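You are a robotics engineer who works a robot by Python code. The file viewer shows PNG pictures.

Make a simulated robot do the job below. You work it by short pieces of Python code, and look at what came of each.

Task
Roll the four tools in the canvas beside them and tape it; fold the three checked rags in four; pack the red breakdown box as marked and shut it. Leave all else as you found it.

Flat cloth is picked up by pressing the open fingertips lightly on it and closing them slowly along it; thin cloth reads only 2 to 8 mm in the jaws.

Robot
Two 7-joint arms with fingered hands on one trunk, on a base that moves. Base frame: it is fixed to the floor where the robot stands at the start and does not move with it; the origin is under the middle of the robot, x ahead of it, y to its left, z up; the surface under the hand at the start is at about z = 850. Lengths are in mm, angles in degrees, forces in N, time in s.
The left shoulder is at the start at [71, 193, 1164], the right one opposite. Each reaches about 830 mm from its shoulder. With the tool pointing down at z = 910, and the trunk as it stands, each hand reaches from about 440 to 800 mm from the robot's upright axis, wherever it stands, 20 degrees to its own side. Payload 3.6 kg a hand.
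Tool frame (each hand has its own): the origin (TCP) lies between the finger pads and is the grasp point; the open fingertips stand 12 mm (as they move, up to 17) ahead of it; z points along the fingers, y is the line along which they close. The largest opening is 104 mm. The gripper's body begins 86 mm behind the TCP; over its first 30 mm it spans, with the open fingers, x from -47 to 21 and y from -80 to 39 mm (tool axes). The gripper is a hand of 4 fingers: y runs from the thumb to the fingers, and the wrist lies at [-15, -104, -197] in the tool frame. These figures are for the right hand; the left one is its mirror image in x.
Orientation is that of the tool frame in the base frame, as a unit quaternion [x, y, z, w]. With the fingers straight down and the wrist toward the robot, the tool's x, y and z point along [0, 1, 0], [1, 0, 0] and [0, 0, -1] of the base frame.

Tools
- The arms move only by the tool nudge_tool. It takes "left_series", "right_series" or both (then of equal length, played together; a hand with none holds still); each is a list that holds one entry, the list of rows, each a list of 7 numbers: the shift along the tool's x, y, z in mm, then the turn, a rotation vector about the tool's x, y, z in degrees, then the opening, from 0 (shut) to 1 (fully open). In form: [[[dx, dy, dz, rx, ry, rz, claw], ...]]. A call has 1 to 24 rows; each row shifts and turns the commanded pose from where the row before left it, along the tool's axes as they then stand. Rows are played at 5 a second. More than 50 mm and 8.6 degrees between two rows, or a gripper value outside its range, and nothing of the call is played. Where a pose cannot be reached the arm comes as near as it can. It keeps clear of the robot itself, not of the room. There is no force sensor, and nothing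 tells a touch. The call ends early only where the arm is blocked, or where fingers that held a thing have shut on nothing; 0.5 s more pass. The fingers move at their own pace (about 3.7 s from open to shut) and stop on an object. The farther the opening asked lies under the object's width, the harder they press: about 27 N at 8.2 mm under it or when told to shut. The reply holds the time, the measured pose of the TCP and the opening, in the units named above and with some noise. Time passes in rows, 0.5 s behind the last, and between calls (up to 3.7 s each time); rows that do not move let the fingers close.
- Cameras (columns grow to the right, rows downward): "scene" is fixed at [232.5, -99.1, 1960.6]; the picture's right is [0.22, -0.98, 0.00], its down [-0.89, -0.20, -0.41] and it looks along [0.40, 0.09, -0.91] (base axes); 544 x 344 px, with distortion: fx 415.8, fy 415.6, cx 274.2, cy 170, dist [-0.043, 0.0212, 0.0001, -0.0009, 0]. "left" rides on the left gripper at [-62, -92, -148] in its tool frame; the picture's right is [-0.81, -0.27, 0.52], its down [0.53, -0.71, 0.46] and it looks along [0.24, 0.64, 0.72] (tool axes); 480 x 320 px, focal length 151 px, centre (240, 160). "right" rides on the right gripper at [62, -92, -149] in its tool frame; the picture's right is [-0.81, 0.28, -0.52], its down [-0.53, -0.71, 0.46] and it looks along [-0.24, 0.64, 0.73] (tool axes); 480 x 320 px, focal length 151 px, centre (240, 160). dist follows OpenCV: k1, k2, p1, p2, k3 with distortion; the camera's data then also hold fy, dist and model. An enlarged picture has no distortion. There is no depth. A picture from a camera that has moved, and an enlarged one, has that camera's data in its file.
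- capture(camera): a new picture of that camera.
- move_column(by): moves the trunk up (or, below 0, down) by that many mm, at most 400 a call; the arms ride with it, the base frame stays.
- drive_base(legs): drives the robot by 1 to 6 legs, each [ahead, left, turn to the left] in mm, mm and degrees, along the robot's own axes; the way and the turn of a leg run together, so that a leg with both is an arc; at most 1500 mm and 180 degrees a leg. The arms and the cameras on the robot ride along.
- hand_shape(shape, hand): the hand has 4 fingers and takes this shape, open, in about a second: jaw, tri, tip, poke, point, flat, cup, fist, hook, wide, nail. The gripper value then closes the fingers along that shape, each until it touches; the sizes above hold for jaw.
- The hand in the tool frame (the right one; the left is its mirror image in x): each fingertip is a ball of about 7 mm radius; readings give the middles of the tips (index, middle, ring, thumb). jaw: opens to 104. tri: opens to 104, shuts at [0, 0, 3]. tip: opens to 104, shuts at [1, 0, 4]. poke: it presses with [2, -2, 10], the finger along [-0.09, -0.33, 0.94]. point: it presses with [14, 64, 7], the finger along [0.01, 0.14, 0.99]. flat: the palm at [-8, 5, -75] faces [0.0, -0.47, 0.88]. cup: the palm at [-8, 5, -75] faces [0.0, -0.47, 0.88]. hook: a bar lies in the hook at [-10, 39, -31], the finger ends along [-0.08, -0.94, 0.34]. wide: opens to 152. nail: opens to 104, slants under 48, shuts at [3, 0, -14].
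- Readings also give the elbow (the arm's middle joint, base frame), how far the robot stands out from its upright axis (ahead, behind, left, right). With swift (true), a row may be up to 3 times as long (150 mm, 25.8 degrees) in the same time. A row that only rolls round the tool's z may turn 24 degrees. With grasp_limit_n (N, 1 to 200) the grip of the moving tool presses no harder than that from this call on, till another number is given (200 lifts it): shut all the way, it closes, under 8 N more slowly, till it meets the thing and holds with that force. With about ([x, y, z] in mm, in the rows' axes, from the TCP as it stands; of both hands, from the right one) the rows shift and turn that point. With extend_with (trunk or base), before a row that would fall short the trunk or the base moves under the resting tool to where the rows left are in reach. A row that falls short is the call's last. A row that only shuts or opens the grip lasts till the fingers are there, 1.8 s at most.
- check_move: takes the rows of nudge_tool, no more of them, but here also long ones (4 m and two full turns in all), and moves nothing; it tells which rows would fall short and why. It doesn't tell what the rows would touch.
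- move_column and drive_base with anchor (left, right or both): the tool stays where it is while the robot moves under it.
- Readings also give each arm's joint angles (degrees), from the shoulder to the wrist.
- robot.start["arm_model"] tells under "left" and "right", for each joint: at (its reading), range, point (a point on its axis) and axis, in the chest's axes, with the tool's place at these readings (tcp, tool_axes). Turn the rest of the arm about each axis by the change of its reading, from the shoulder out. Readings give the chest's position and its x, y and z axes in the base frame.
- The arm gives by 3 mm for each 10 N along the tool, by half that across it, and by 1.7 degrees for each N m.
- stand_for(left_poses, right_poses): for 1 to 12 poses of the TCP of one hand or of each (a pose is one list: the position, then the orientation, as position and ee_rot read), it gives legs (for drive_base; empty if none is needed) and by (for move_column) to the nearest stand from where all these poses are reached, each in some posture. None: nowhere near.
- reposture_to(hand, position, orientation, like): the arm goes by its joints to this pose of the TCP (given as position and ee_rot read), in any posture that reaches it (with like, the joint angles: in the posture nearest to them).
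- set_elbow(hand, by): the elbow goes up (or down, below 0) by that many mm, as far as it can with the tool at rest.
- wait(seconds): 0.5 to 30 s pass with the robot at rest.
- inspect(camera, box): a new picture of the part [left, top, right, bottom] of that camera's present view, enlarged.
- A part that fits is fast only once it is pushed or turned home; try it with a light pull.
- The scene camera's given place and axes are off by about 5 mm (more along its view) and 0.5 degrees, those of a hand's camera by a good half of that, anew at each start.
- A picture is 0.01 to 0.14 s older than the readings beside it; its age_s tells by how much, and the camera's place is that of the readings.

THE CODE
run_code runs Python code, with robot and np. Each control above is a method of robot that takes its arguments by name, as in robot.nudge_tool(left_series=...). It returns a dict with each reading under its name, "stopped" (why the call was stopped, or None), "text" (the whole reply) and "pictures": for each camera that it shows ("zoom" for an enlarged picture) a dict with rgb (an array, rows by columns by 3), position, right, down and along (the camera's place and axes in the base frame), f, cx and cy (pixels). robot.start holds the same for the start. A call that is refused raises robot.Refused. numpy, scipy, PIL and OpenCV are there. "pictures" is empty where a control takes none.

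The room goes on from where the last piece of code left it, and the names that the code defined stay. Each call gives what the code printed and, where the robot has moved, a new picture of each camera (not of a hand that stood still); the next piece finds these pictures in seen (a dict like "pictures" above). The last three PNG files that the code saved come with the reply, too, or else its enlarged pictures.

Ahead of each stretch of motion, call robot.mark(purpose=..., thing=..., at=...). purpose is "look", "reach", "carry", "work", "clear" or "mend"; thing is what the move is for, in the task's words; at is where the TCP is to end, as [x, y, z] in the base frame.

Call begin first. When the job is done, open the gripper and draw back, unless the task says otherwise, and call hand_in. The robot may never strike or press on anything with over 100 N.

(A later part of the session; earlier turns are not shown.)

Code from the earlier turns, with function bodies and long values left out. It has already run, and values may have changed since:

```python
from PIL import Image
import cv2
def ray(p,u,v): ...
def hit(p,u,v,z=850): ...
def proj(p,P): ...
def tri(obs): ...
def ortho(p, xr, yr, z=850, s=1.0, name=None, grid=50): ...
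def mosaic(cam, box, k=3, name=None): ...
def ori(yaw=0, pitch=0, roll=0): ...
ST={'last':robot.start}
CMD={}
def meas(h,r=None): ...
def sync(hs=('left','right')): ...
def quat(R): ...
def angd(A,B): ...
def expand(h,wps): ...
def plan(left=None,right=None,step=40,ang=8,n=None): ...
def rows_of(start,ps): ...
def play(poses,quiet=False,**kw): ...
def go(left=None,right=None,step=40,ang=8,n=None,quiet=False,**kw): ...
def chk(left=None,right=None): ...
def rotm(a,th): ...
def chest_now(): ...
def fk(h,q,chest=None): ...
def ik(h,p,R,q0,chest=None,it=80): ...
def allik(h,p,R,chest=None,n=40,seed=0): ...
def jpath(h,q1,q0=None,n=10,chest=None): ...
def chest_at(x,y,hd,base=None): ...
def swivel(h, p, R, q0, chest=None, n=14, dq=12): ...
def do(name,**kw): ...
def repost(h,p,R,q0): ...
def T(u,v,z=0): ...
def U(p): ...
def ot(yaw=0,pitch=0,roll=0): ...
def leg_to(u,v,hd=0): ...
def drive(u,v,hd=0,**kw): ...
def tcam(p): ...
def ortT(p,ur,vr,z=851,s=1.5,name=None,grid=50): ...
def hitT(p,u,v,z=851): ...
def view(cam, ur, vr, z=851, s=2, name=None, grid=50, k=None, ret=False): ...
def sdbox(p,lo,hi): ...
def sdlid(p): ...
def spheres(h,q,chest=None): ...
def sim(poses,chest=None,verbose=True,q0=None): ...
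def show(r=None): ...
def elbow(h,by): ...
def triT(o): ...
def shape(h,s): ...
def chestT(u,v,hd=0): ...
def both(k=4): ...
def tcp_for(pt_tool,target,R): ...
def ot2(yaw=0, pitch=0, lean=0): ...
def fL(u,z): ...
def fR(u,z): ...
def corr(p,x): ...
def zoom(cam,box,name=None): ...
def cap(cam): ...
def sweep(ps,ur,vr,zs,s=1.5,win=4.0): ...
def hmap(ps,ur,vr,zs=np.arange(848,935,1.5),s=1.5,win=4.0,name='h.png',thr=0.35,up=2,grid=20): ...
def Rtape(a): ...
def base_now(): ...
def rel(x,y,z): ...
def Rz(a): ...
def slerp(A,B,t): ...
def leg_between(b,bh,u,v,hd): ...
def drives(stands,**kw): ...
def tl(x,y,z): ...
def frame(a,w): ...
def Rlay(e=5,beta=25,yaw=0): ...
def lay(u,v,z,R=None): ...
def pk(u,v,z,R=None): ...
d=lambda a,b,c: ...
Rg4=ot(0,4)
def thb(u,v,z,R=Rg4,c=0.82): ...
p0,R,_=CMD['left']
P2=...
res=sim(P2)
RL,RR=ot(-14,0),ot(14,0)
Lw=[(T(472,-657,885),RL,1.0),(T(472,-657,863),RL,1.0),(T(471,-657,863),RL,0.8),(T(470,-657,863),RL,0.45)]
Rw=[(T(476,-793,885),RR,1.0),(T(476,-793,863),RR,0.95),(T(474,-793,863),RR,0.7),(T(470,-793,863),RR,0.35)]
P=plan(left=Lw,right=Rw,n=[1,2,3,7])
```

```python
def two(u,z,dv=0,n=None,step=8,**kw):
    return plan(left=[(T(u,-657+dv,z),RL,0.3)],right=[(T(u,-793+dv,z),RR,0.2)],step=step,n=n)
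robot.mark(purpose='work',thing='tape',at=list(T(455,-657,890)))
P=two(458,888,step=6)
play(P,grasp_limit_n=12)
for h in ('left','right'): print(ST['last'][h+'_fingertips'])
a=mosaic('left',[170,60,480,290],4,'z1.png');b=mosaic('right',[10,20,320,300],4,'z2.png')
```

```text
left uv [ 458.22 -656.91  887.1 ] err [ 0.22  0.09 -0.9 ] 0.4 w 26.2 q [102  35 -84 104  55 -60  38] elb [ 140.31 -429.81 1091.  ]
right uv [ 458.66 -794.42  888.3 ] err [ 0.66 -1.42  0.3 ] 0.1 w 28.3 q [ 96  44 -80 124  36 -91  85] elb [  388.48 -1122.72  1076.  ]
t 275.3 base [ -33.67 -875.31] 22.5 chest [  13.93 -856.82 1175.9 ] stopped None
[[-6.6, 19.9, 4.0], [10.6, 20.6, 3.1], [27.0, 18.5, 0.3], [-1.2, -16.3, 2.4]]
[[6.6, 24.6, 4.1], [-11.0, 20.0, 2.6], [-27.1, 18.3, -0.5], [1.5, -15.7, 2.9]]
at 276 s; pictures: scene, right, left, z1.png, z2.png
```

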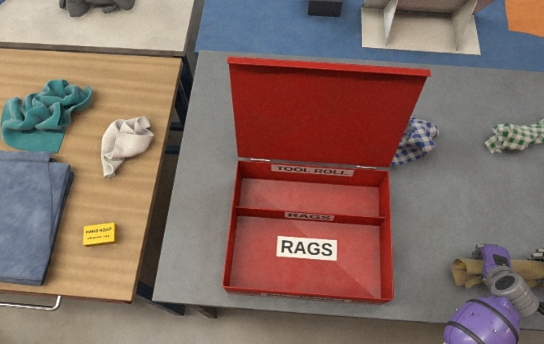

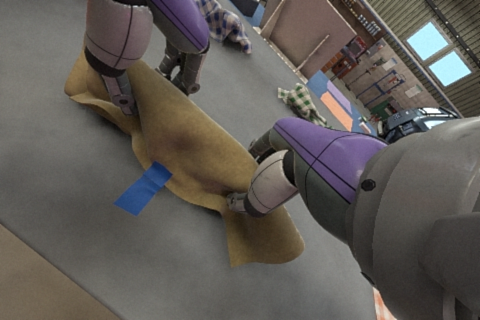

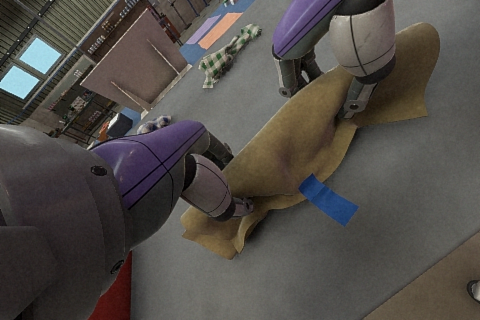

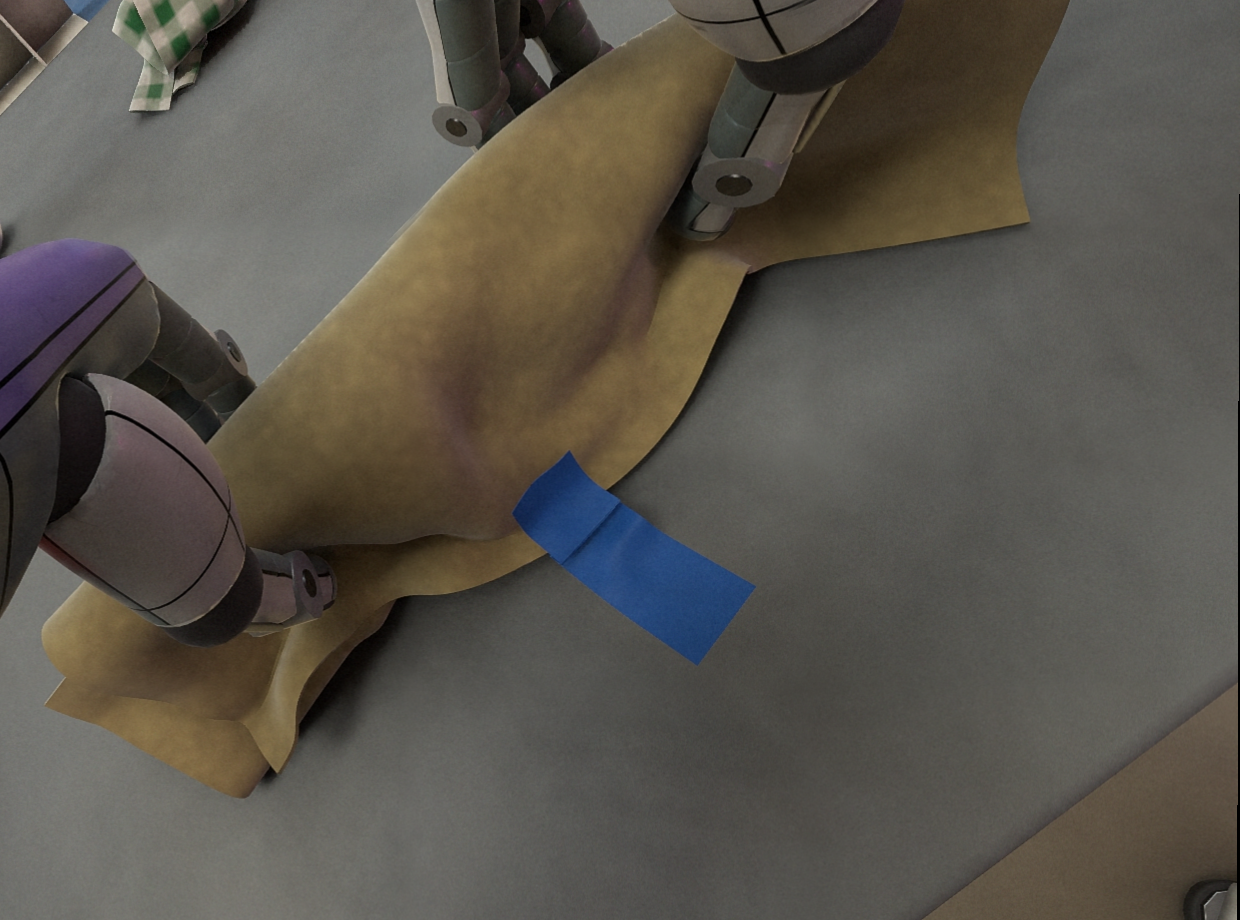

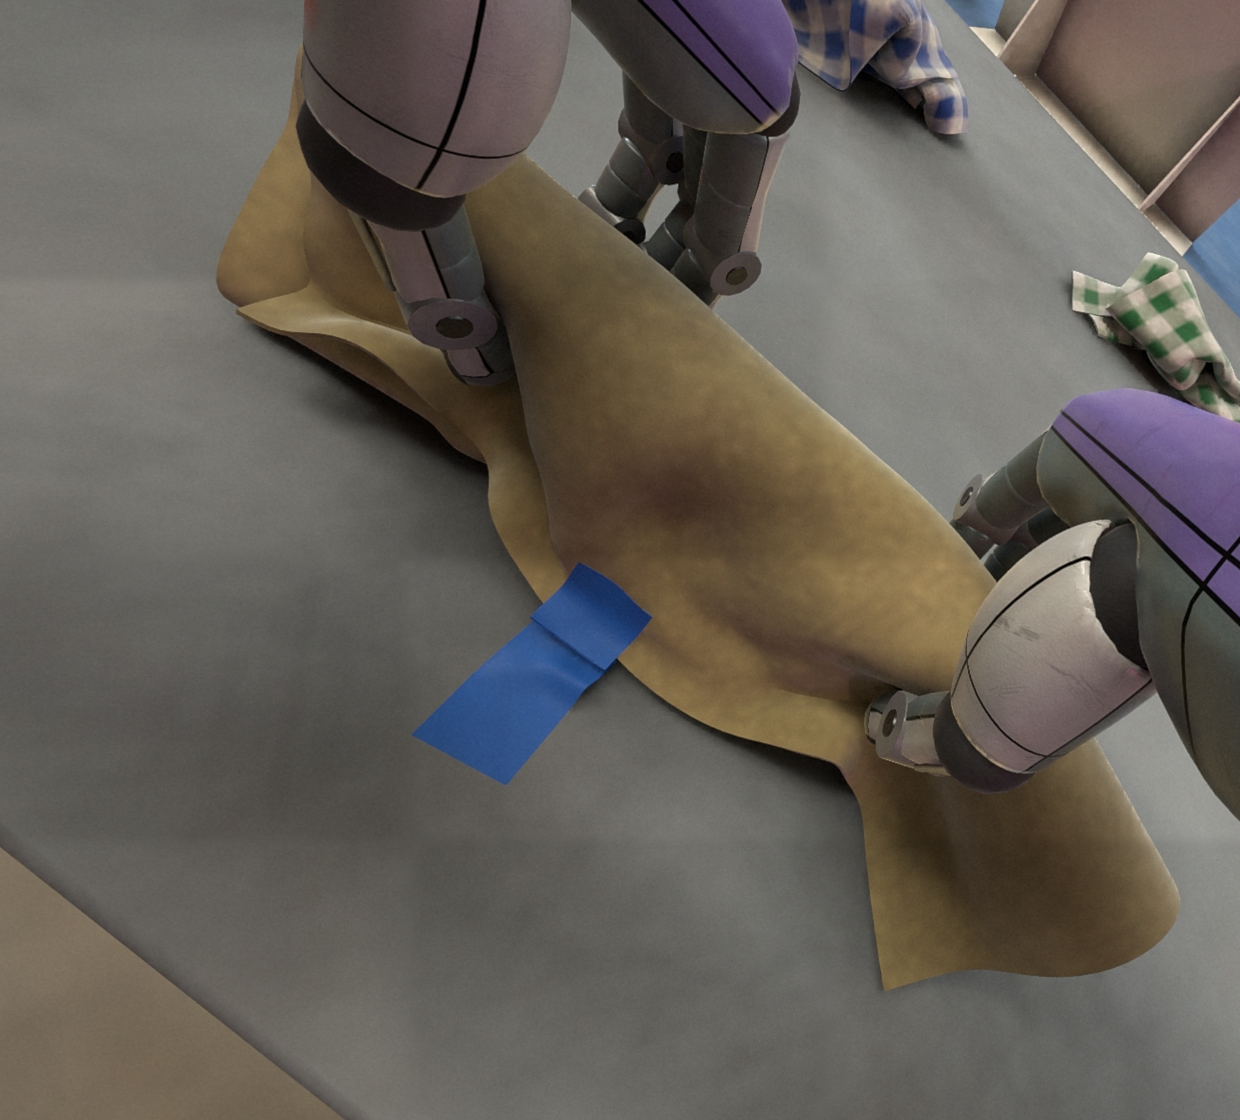

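```python
m2=view('right',(340,560),(-920,-560),855,3,'s2.png',grid=20)
m3=view('left',(340,560),(-920,-560),855,3,'s3.png',grid=20)
m=view('scene',(340,560),(-800,-560),855,4,'s.png',grid=20)
```

```text
at 276 s; pictures: s2.png, s3.png, s.png
```

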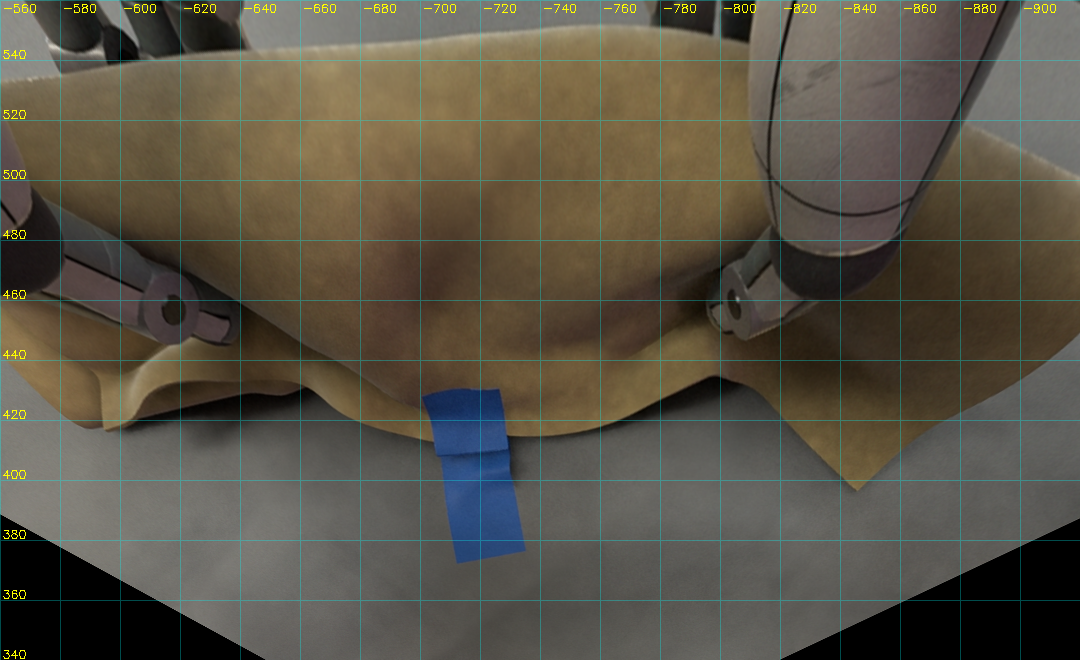

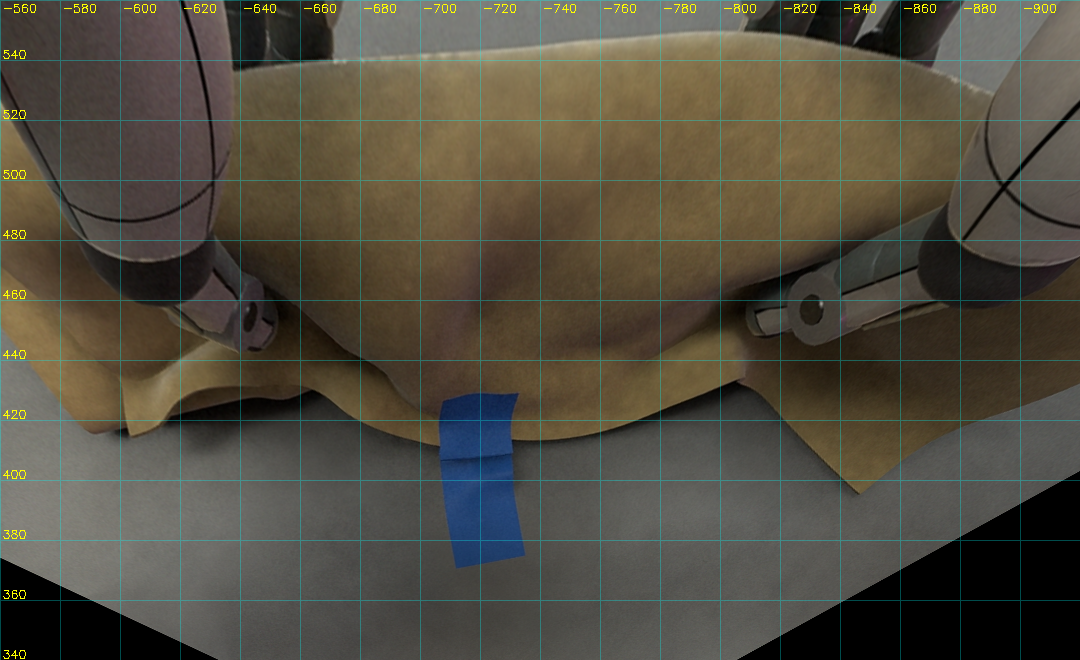

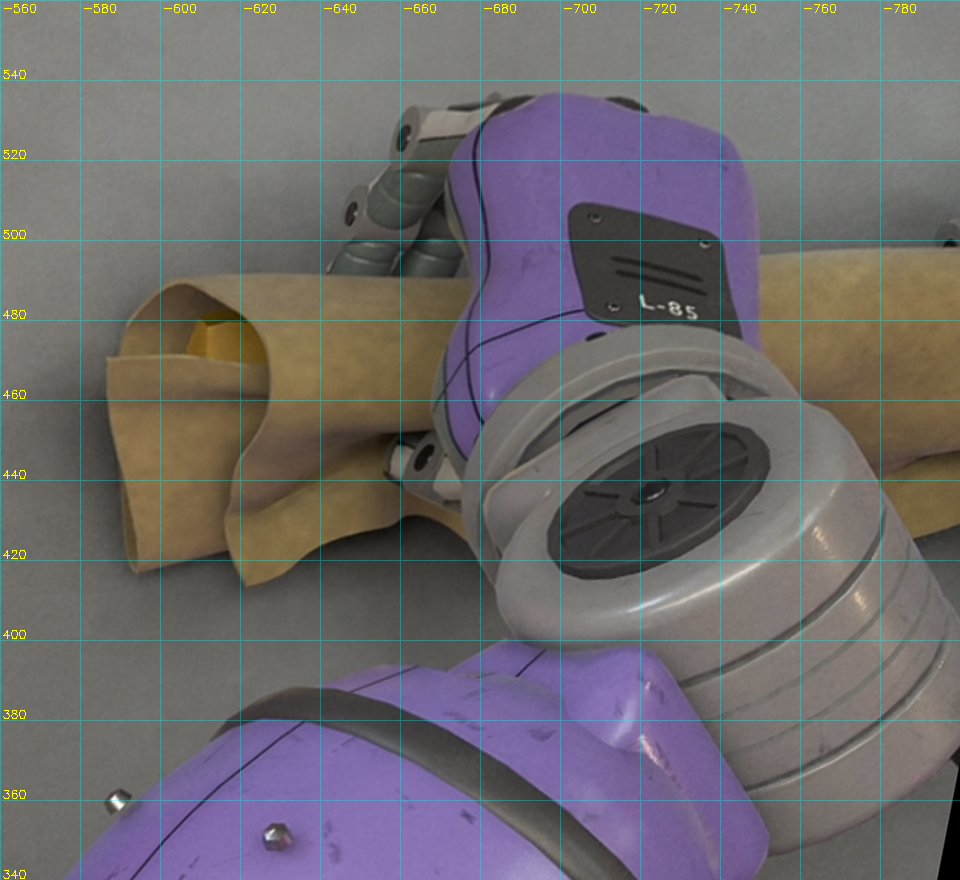

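```python
a=mosaic('left',[170,20,480,290],3);b=mosaic('right',[10,20,320,300],3)
Z,S,X,Y=hmap([a,b],(390,520),(-900,-580),np.arange(848,925,1.0),s=1.5,win=4,grid=10,up=3)
z=zoom('scene',[445,240,505,300],'z1.png')
```

```text
at 276 s; pictures: h.png, z1.png
```

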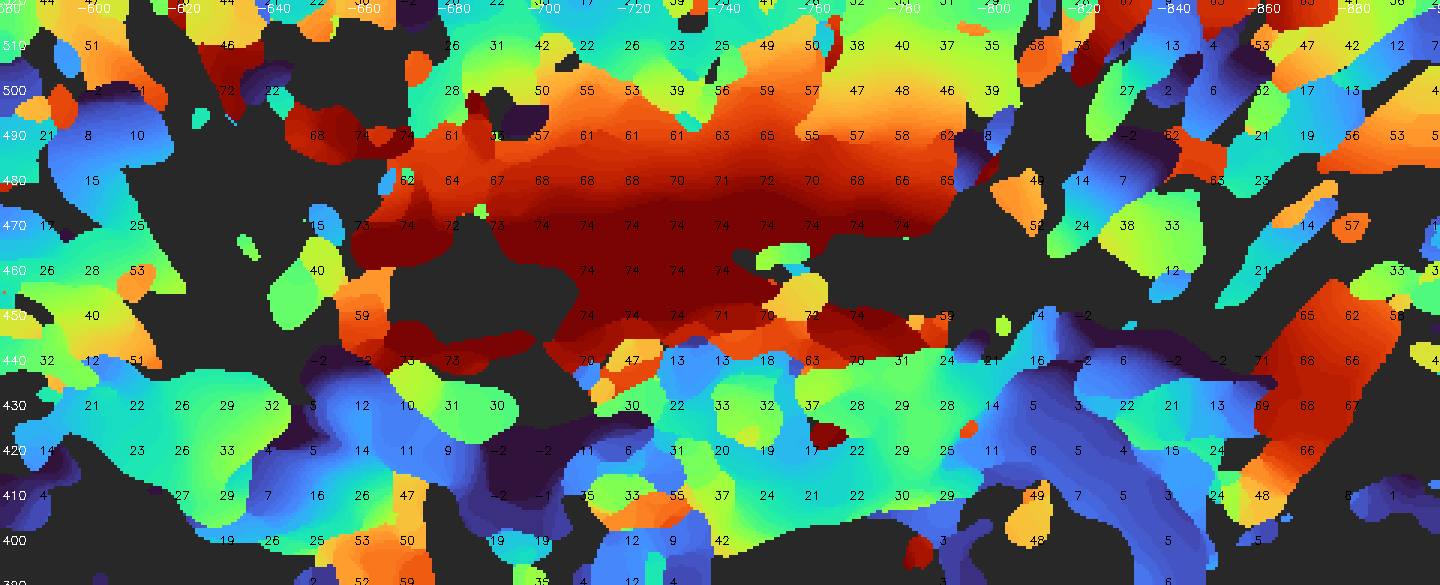

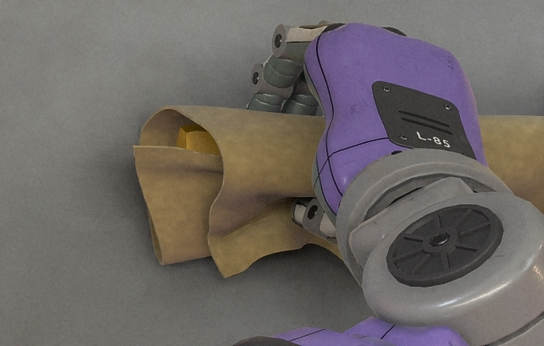

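```python
import os,glob
print(sorted([(os.path.getmtime(f),f) for f in glob.glob('*.png')]))
p=robot.start['pictures']
print(p.keys())
im=p['scene']['rgb'][200:344,400:544]
Image.fromarray(im).resize((864,864),Image.BICUBIC).save('z1.png')
b=mosaic('right',[200,170,340,310],6,'z2.png')
a=mosaic('left',[320,0,480,150],6,'z3.png')
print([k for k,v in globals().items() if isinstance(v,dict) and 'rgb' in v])
```

```text
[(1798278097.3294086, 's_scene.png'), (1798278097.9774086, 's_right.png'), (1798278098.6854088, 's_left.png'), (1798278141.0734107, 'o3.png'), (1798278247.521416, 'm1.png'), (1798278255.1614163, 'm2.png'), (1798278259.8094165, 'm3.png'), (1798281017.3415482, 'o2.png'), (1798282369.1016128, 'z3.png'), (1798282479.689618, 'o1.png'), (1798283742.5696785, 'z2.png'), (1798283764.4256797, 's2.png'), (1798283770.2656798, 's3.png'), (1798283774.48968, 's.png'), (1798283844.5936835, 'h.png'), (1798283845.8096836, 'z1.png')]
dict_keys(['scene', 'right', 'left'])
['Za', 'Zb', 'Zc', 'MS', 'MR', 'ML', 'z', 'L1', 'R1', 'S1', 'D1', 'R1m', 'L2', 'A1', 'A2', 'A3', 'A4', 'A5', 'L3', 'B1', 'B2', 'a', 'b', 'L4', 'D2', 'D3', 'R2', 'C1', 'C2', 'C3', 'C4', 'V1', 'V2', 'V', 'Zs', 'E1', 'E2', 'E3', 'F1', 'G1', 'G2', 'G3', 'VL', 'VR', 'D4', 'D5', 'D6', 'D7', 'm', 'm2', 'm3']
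at 276 s; pictures: z1.png, z2.png, z3.png
```

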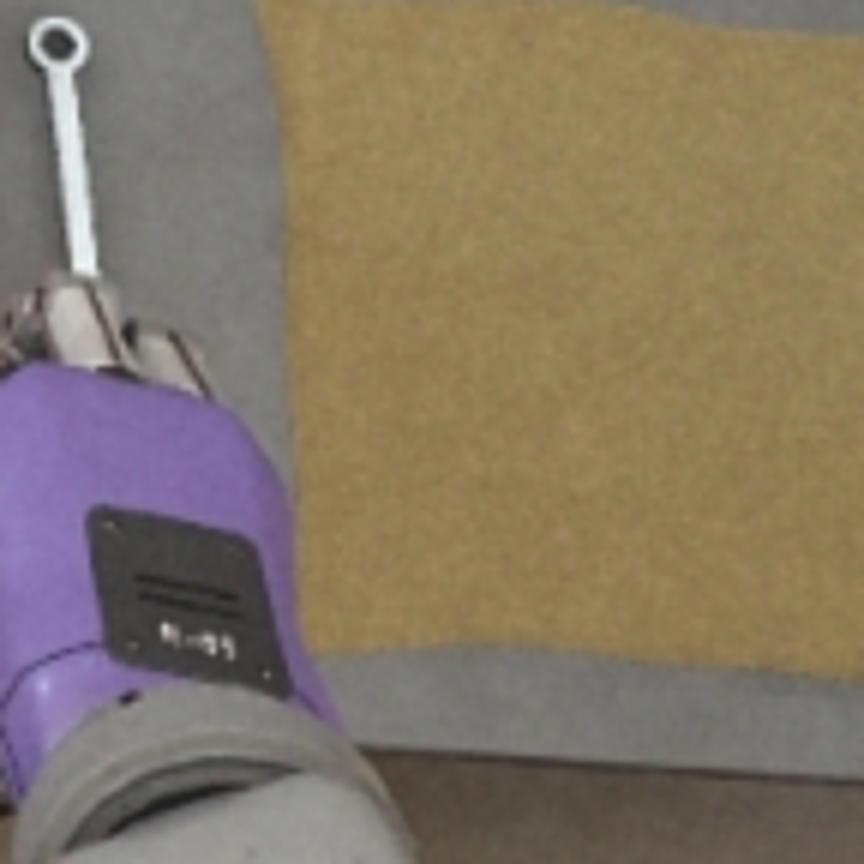

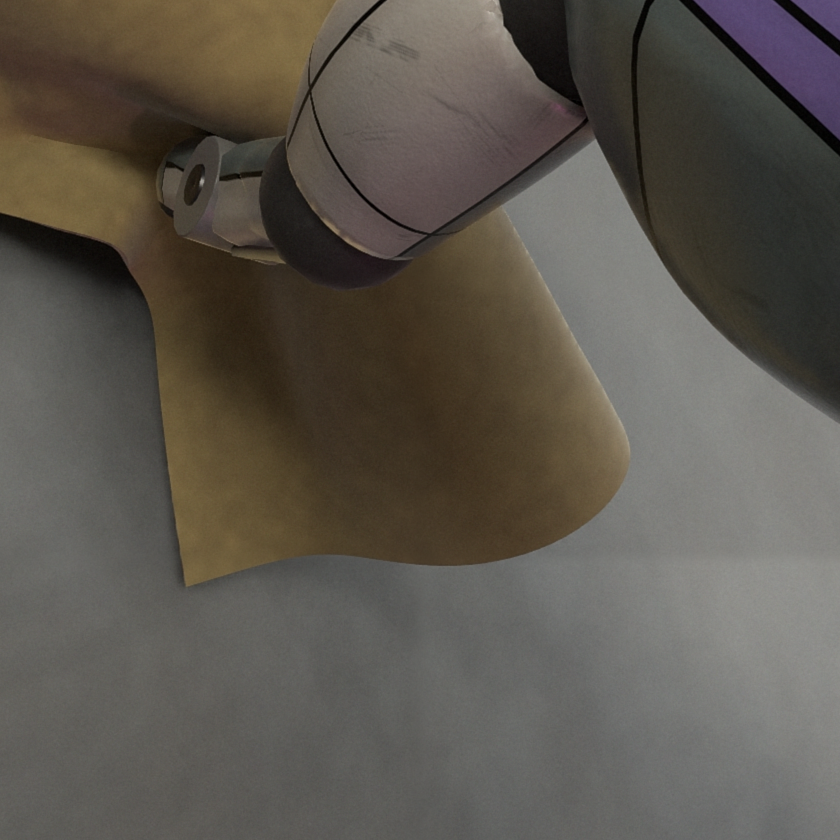

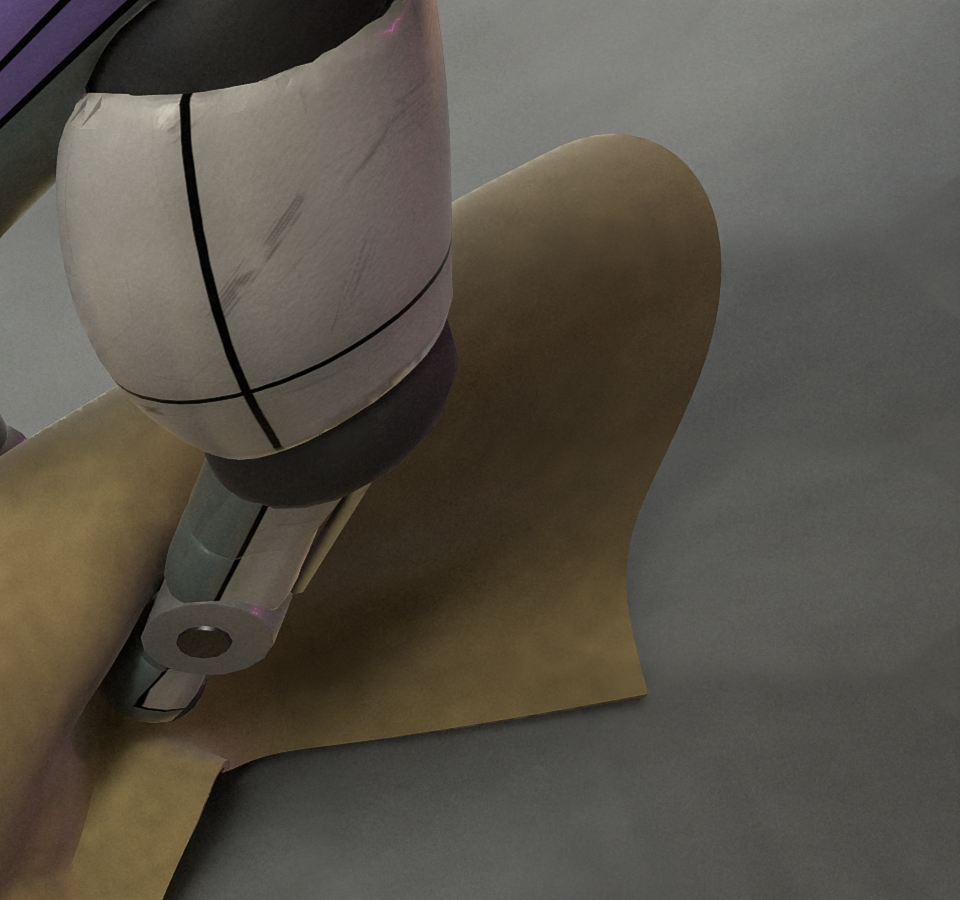

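```python
names=['A1','A2','A3','A4','A5','L3','B1','B2','L4','R2','C1','C2','C3','C4','V1','V2','V','E1','E2','E3']
ims=[]
for n_ in names:
    im=Image.fromarray(globals()[n_]['rgb']);im.thumbnail((380,300));c=Image.new('RGB',(380,300));c.paste(im,(0,0));x=np.array(c);cv2.putText(x,n_,(3,18),0,0.7,(255,255,0),2);ims.append(x)
Image.fromarray(np.vstack([np.hstack(ims[i*4:i*4+4]) for i in range(5)])).save('z1.png')
```

```text
at 276 s; pictures: z1.png
```

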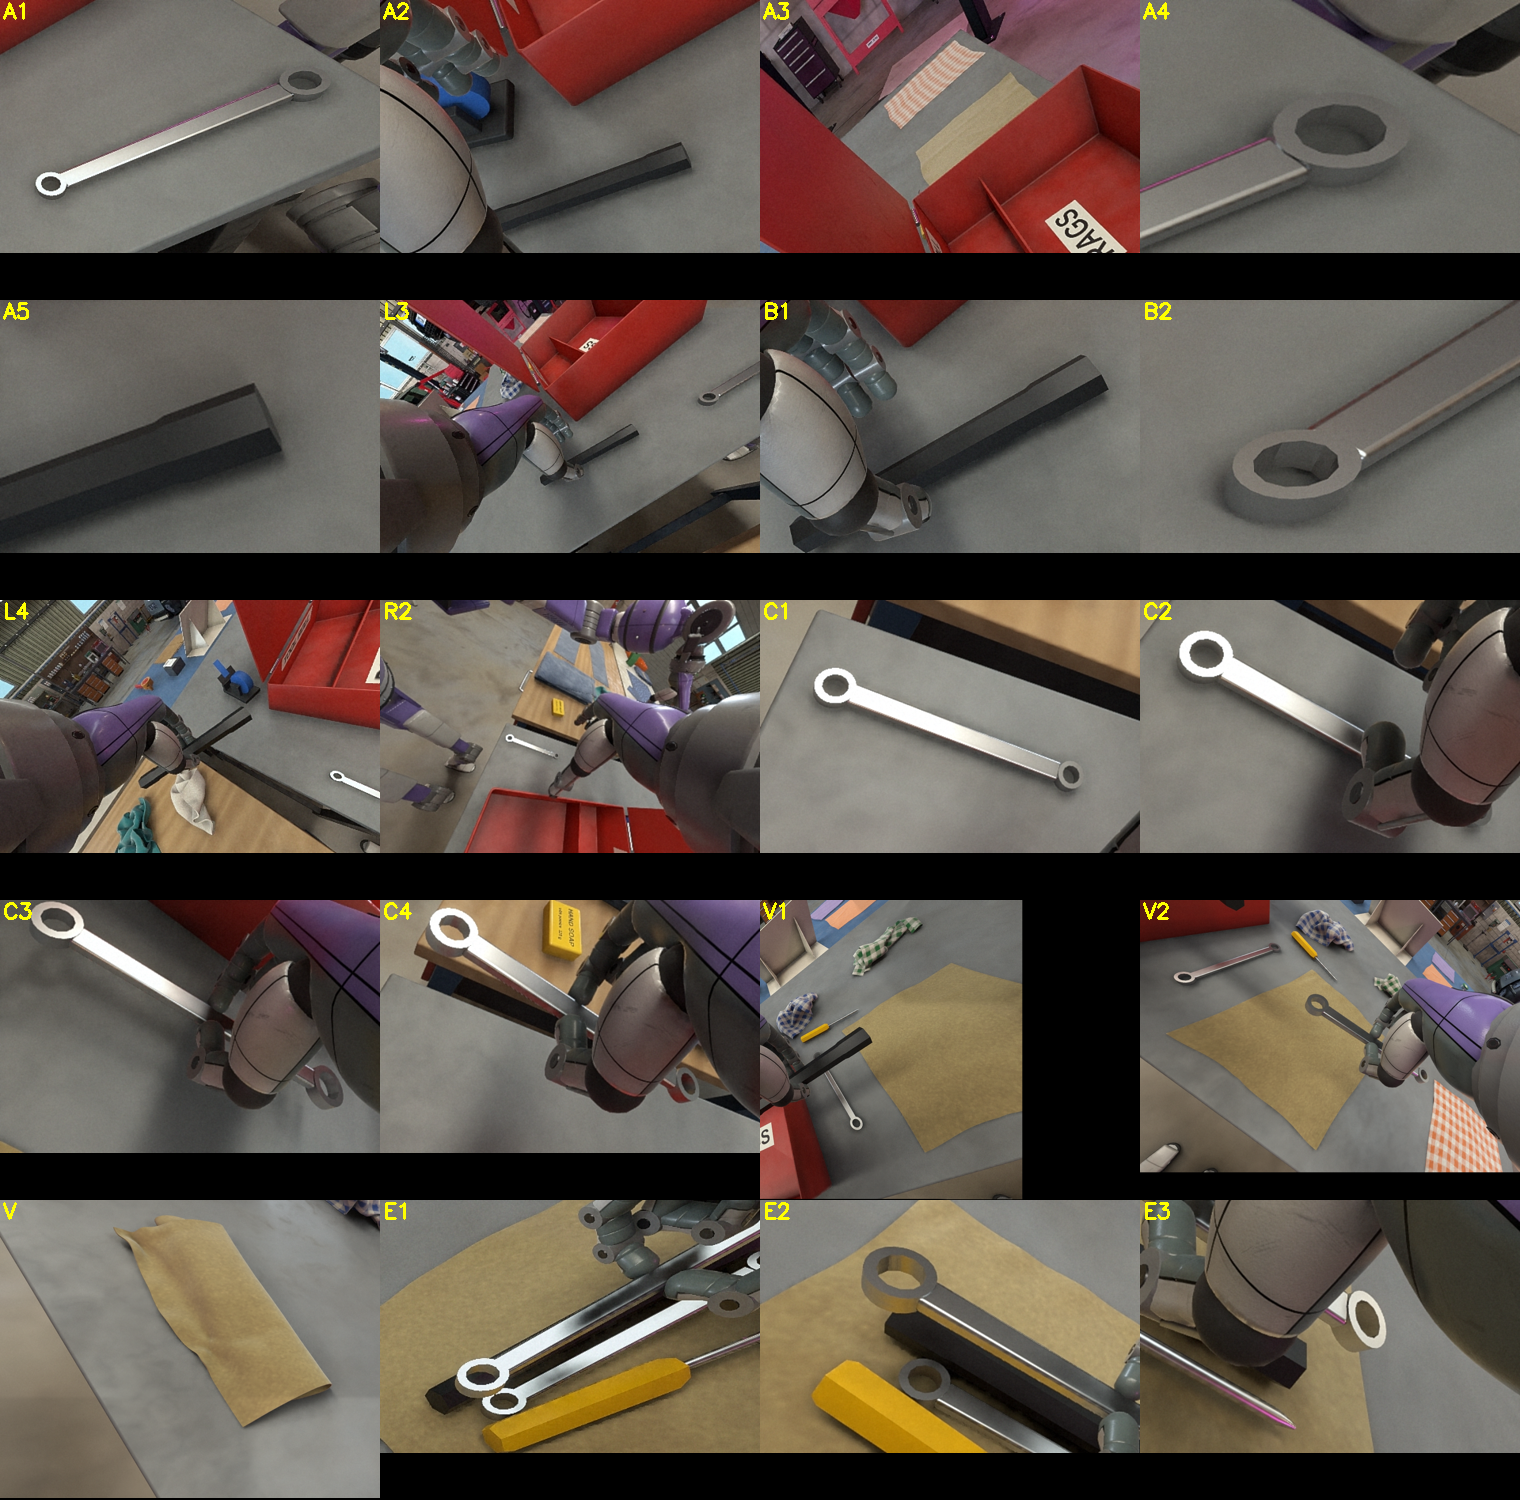

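```python
def two(u,z,dv=0,n=None,step=8,c=0.0):
    return plan(left=[(T(u,-657+dv,z),RL,c)],right=[(T(u,-793+dv,z),RR,c)],step=step,n=n)
play(two(458,888,n=2),grasp_limit_n=18)
play(two(446,903,step=5))
for h in ('left','right'): print(ST['last'][h+'_fingertips'])
a=mosaic('left',[170,60,480,290],4,'z1.png');b=mosaic('right',[10,20,320,300],4,'z2.png');z=zoom('scene',[435,235,515,315],'z3.png')
```

```text
left uv [ 458.76 -656.68  888.4 ] err [0.76 0.32 0.4 ] 0.3 w 14.1 q [102  35 -84 104  55 -60  38] elb [ 141.29 -429.96 1092.  ]
right uv [ 458.79 -794.24  889.4 ] err [ 0.79 -1.24  1.4 ] 0.1 w 19.5 q [ 96  44 -80 124  36 -91  85] elb [  388.48 -1122.72  1076.  ]
t 277.6 base [ -33.57 -875.32] 22.5 chest [  13.72 -856.89 1176.  ] stopped None
left uv [ 447.32 -656.77  903.4 ] err [1.32 0.23 0.4 ] 0.3 w 7.8 q [103  36 -83 107  56 -62  39] elb [ 135.12 -423.97 1098.  ]
right uv [ 446.19 -793.95  903.2 ] err [ 0.19 -0.95  0.2 ] 0.1 w 11.3 q [ 98  44 -80 127  38 -94  87] elb [  392.05 -1119.21  1083.  ]
t 279.1 base [ -33.67 -875.31] 22.5 chest [  14.13 -856.85 1175.2 ] stopped None
[[-5.1, 12.7, 4.2], [10.8, 9.9, 3.2], [28.6, 6.6, -0.2], [-1.0, -3.8, 1.1]]
[[5.7, 12.7, 4.2], [-11.2, 11.4, 1.6], [-27.7, 10.4, 1.1], [0.7, -8.5, 1.8]]
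at 280 s; pictures: scene, right, left, z1.png, z2.png, z3.png
```

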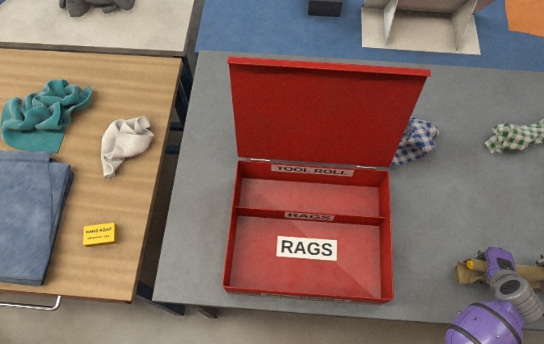

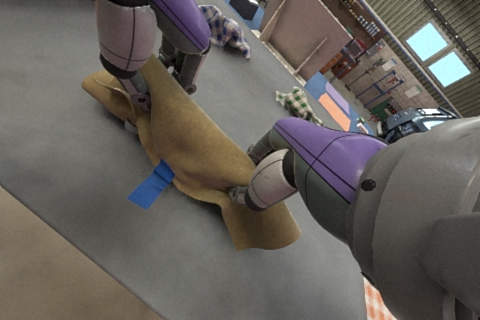

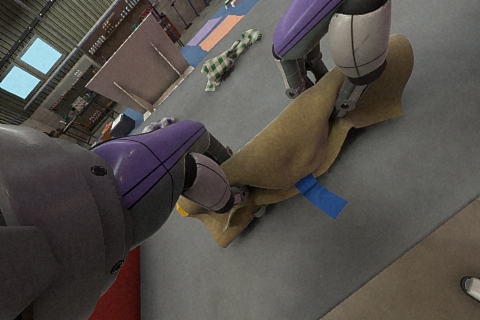

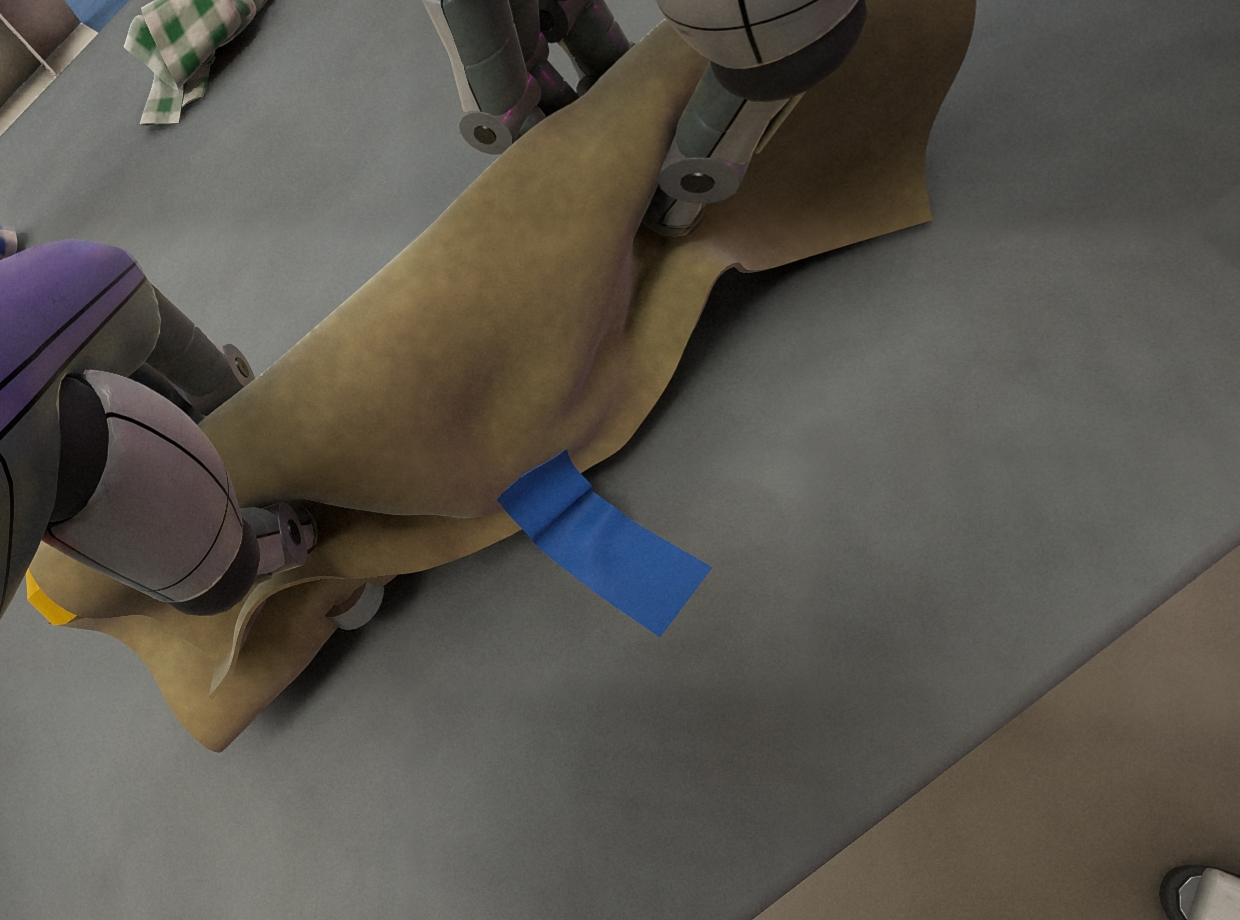

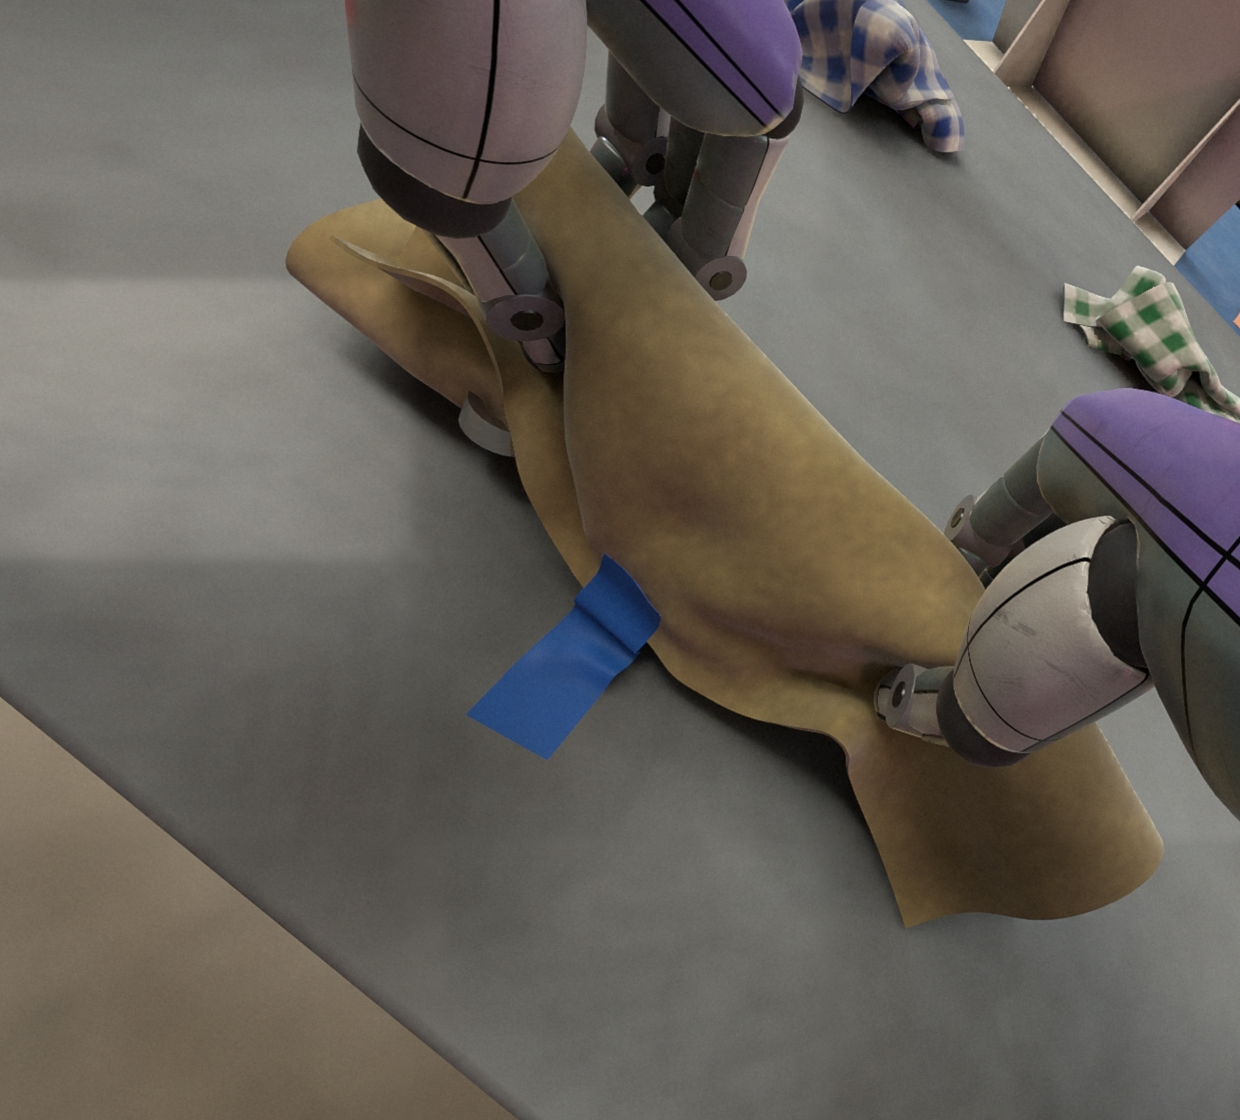

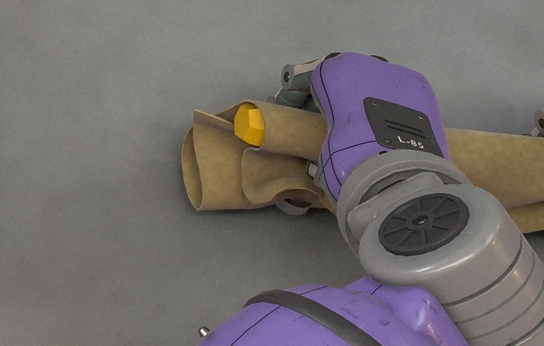

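```python
a=zoom('left',[200,170,300,250],'z1.png');b=zoom('right',[75,70,175,160],'z2.png');z=zoom('scene',[455,250,505,290],'z3.png')
```

```text
at 280 s; pictures: z1.png, z2.png, z3.png
```

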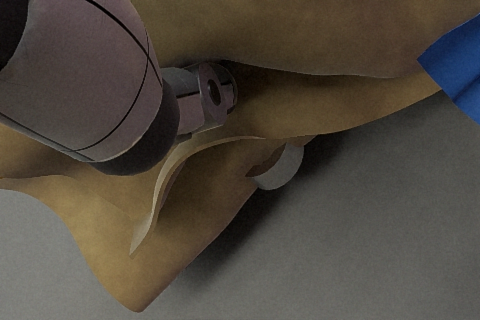

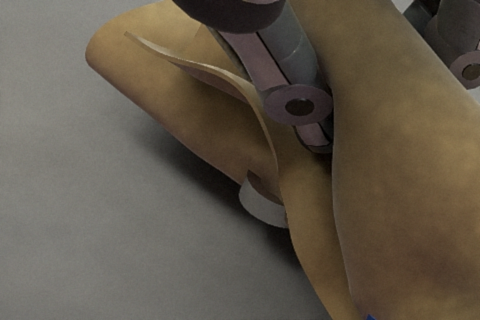

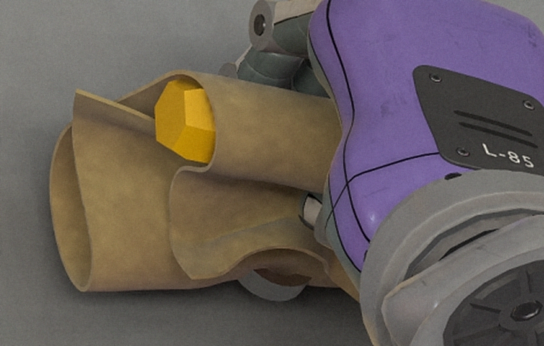

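```python
play(two(428,918,step=5))
for h in ('left','right'): print(ST['last'][h+'_fingertips'])
a=mosaic('left',[150,60,460,290],4,'z1.png');b=mosaic('right',[10,20,320,300],4,'z2.png');z=zoom('scene',[435,235,515,315],'z3.png')
```

```text
left uv [ 428.68 -656.28  918.8 ] err [0.68 0.72 0.8 ] 0.4 w 7.3 q [104  39 -82 113  56 -64  41] elb [ 124.45 -414.27 1104.  ]
right uv [ 428.01 -793.83  918.4 ] err [ 0.01 -0.83  0.4 ] 0.3 w 5.5 q [ 98  43 -79 131  40 -98  89] elb [  393.78 -1114.41  1086.  ]
t 281.4 base [ -33.67 -875.31] 22.5 chest [  14.16 -856.65 1175.2 ] stopped None
[[-7.7, 10.9, 4.4], [10.6, 8.5, 2.6], [27.8, 5.1, 0.9], [-1.0, -3.8, 1.1]]
[[6.5, 11.0, 4.1], [-10.9, 9.7, 2.9], [-28.4, 7.3, 1.0], [0.7, -8.5, 1.8]]
at 282 s; pictures: scene, right, left, z1.png, z2.png, z3.png
```

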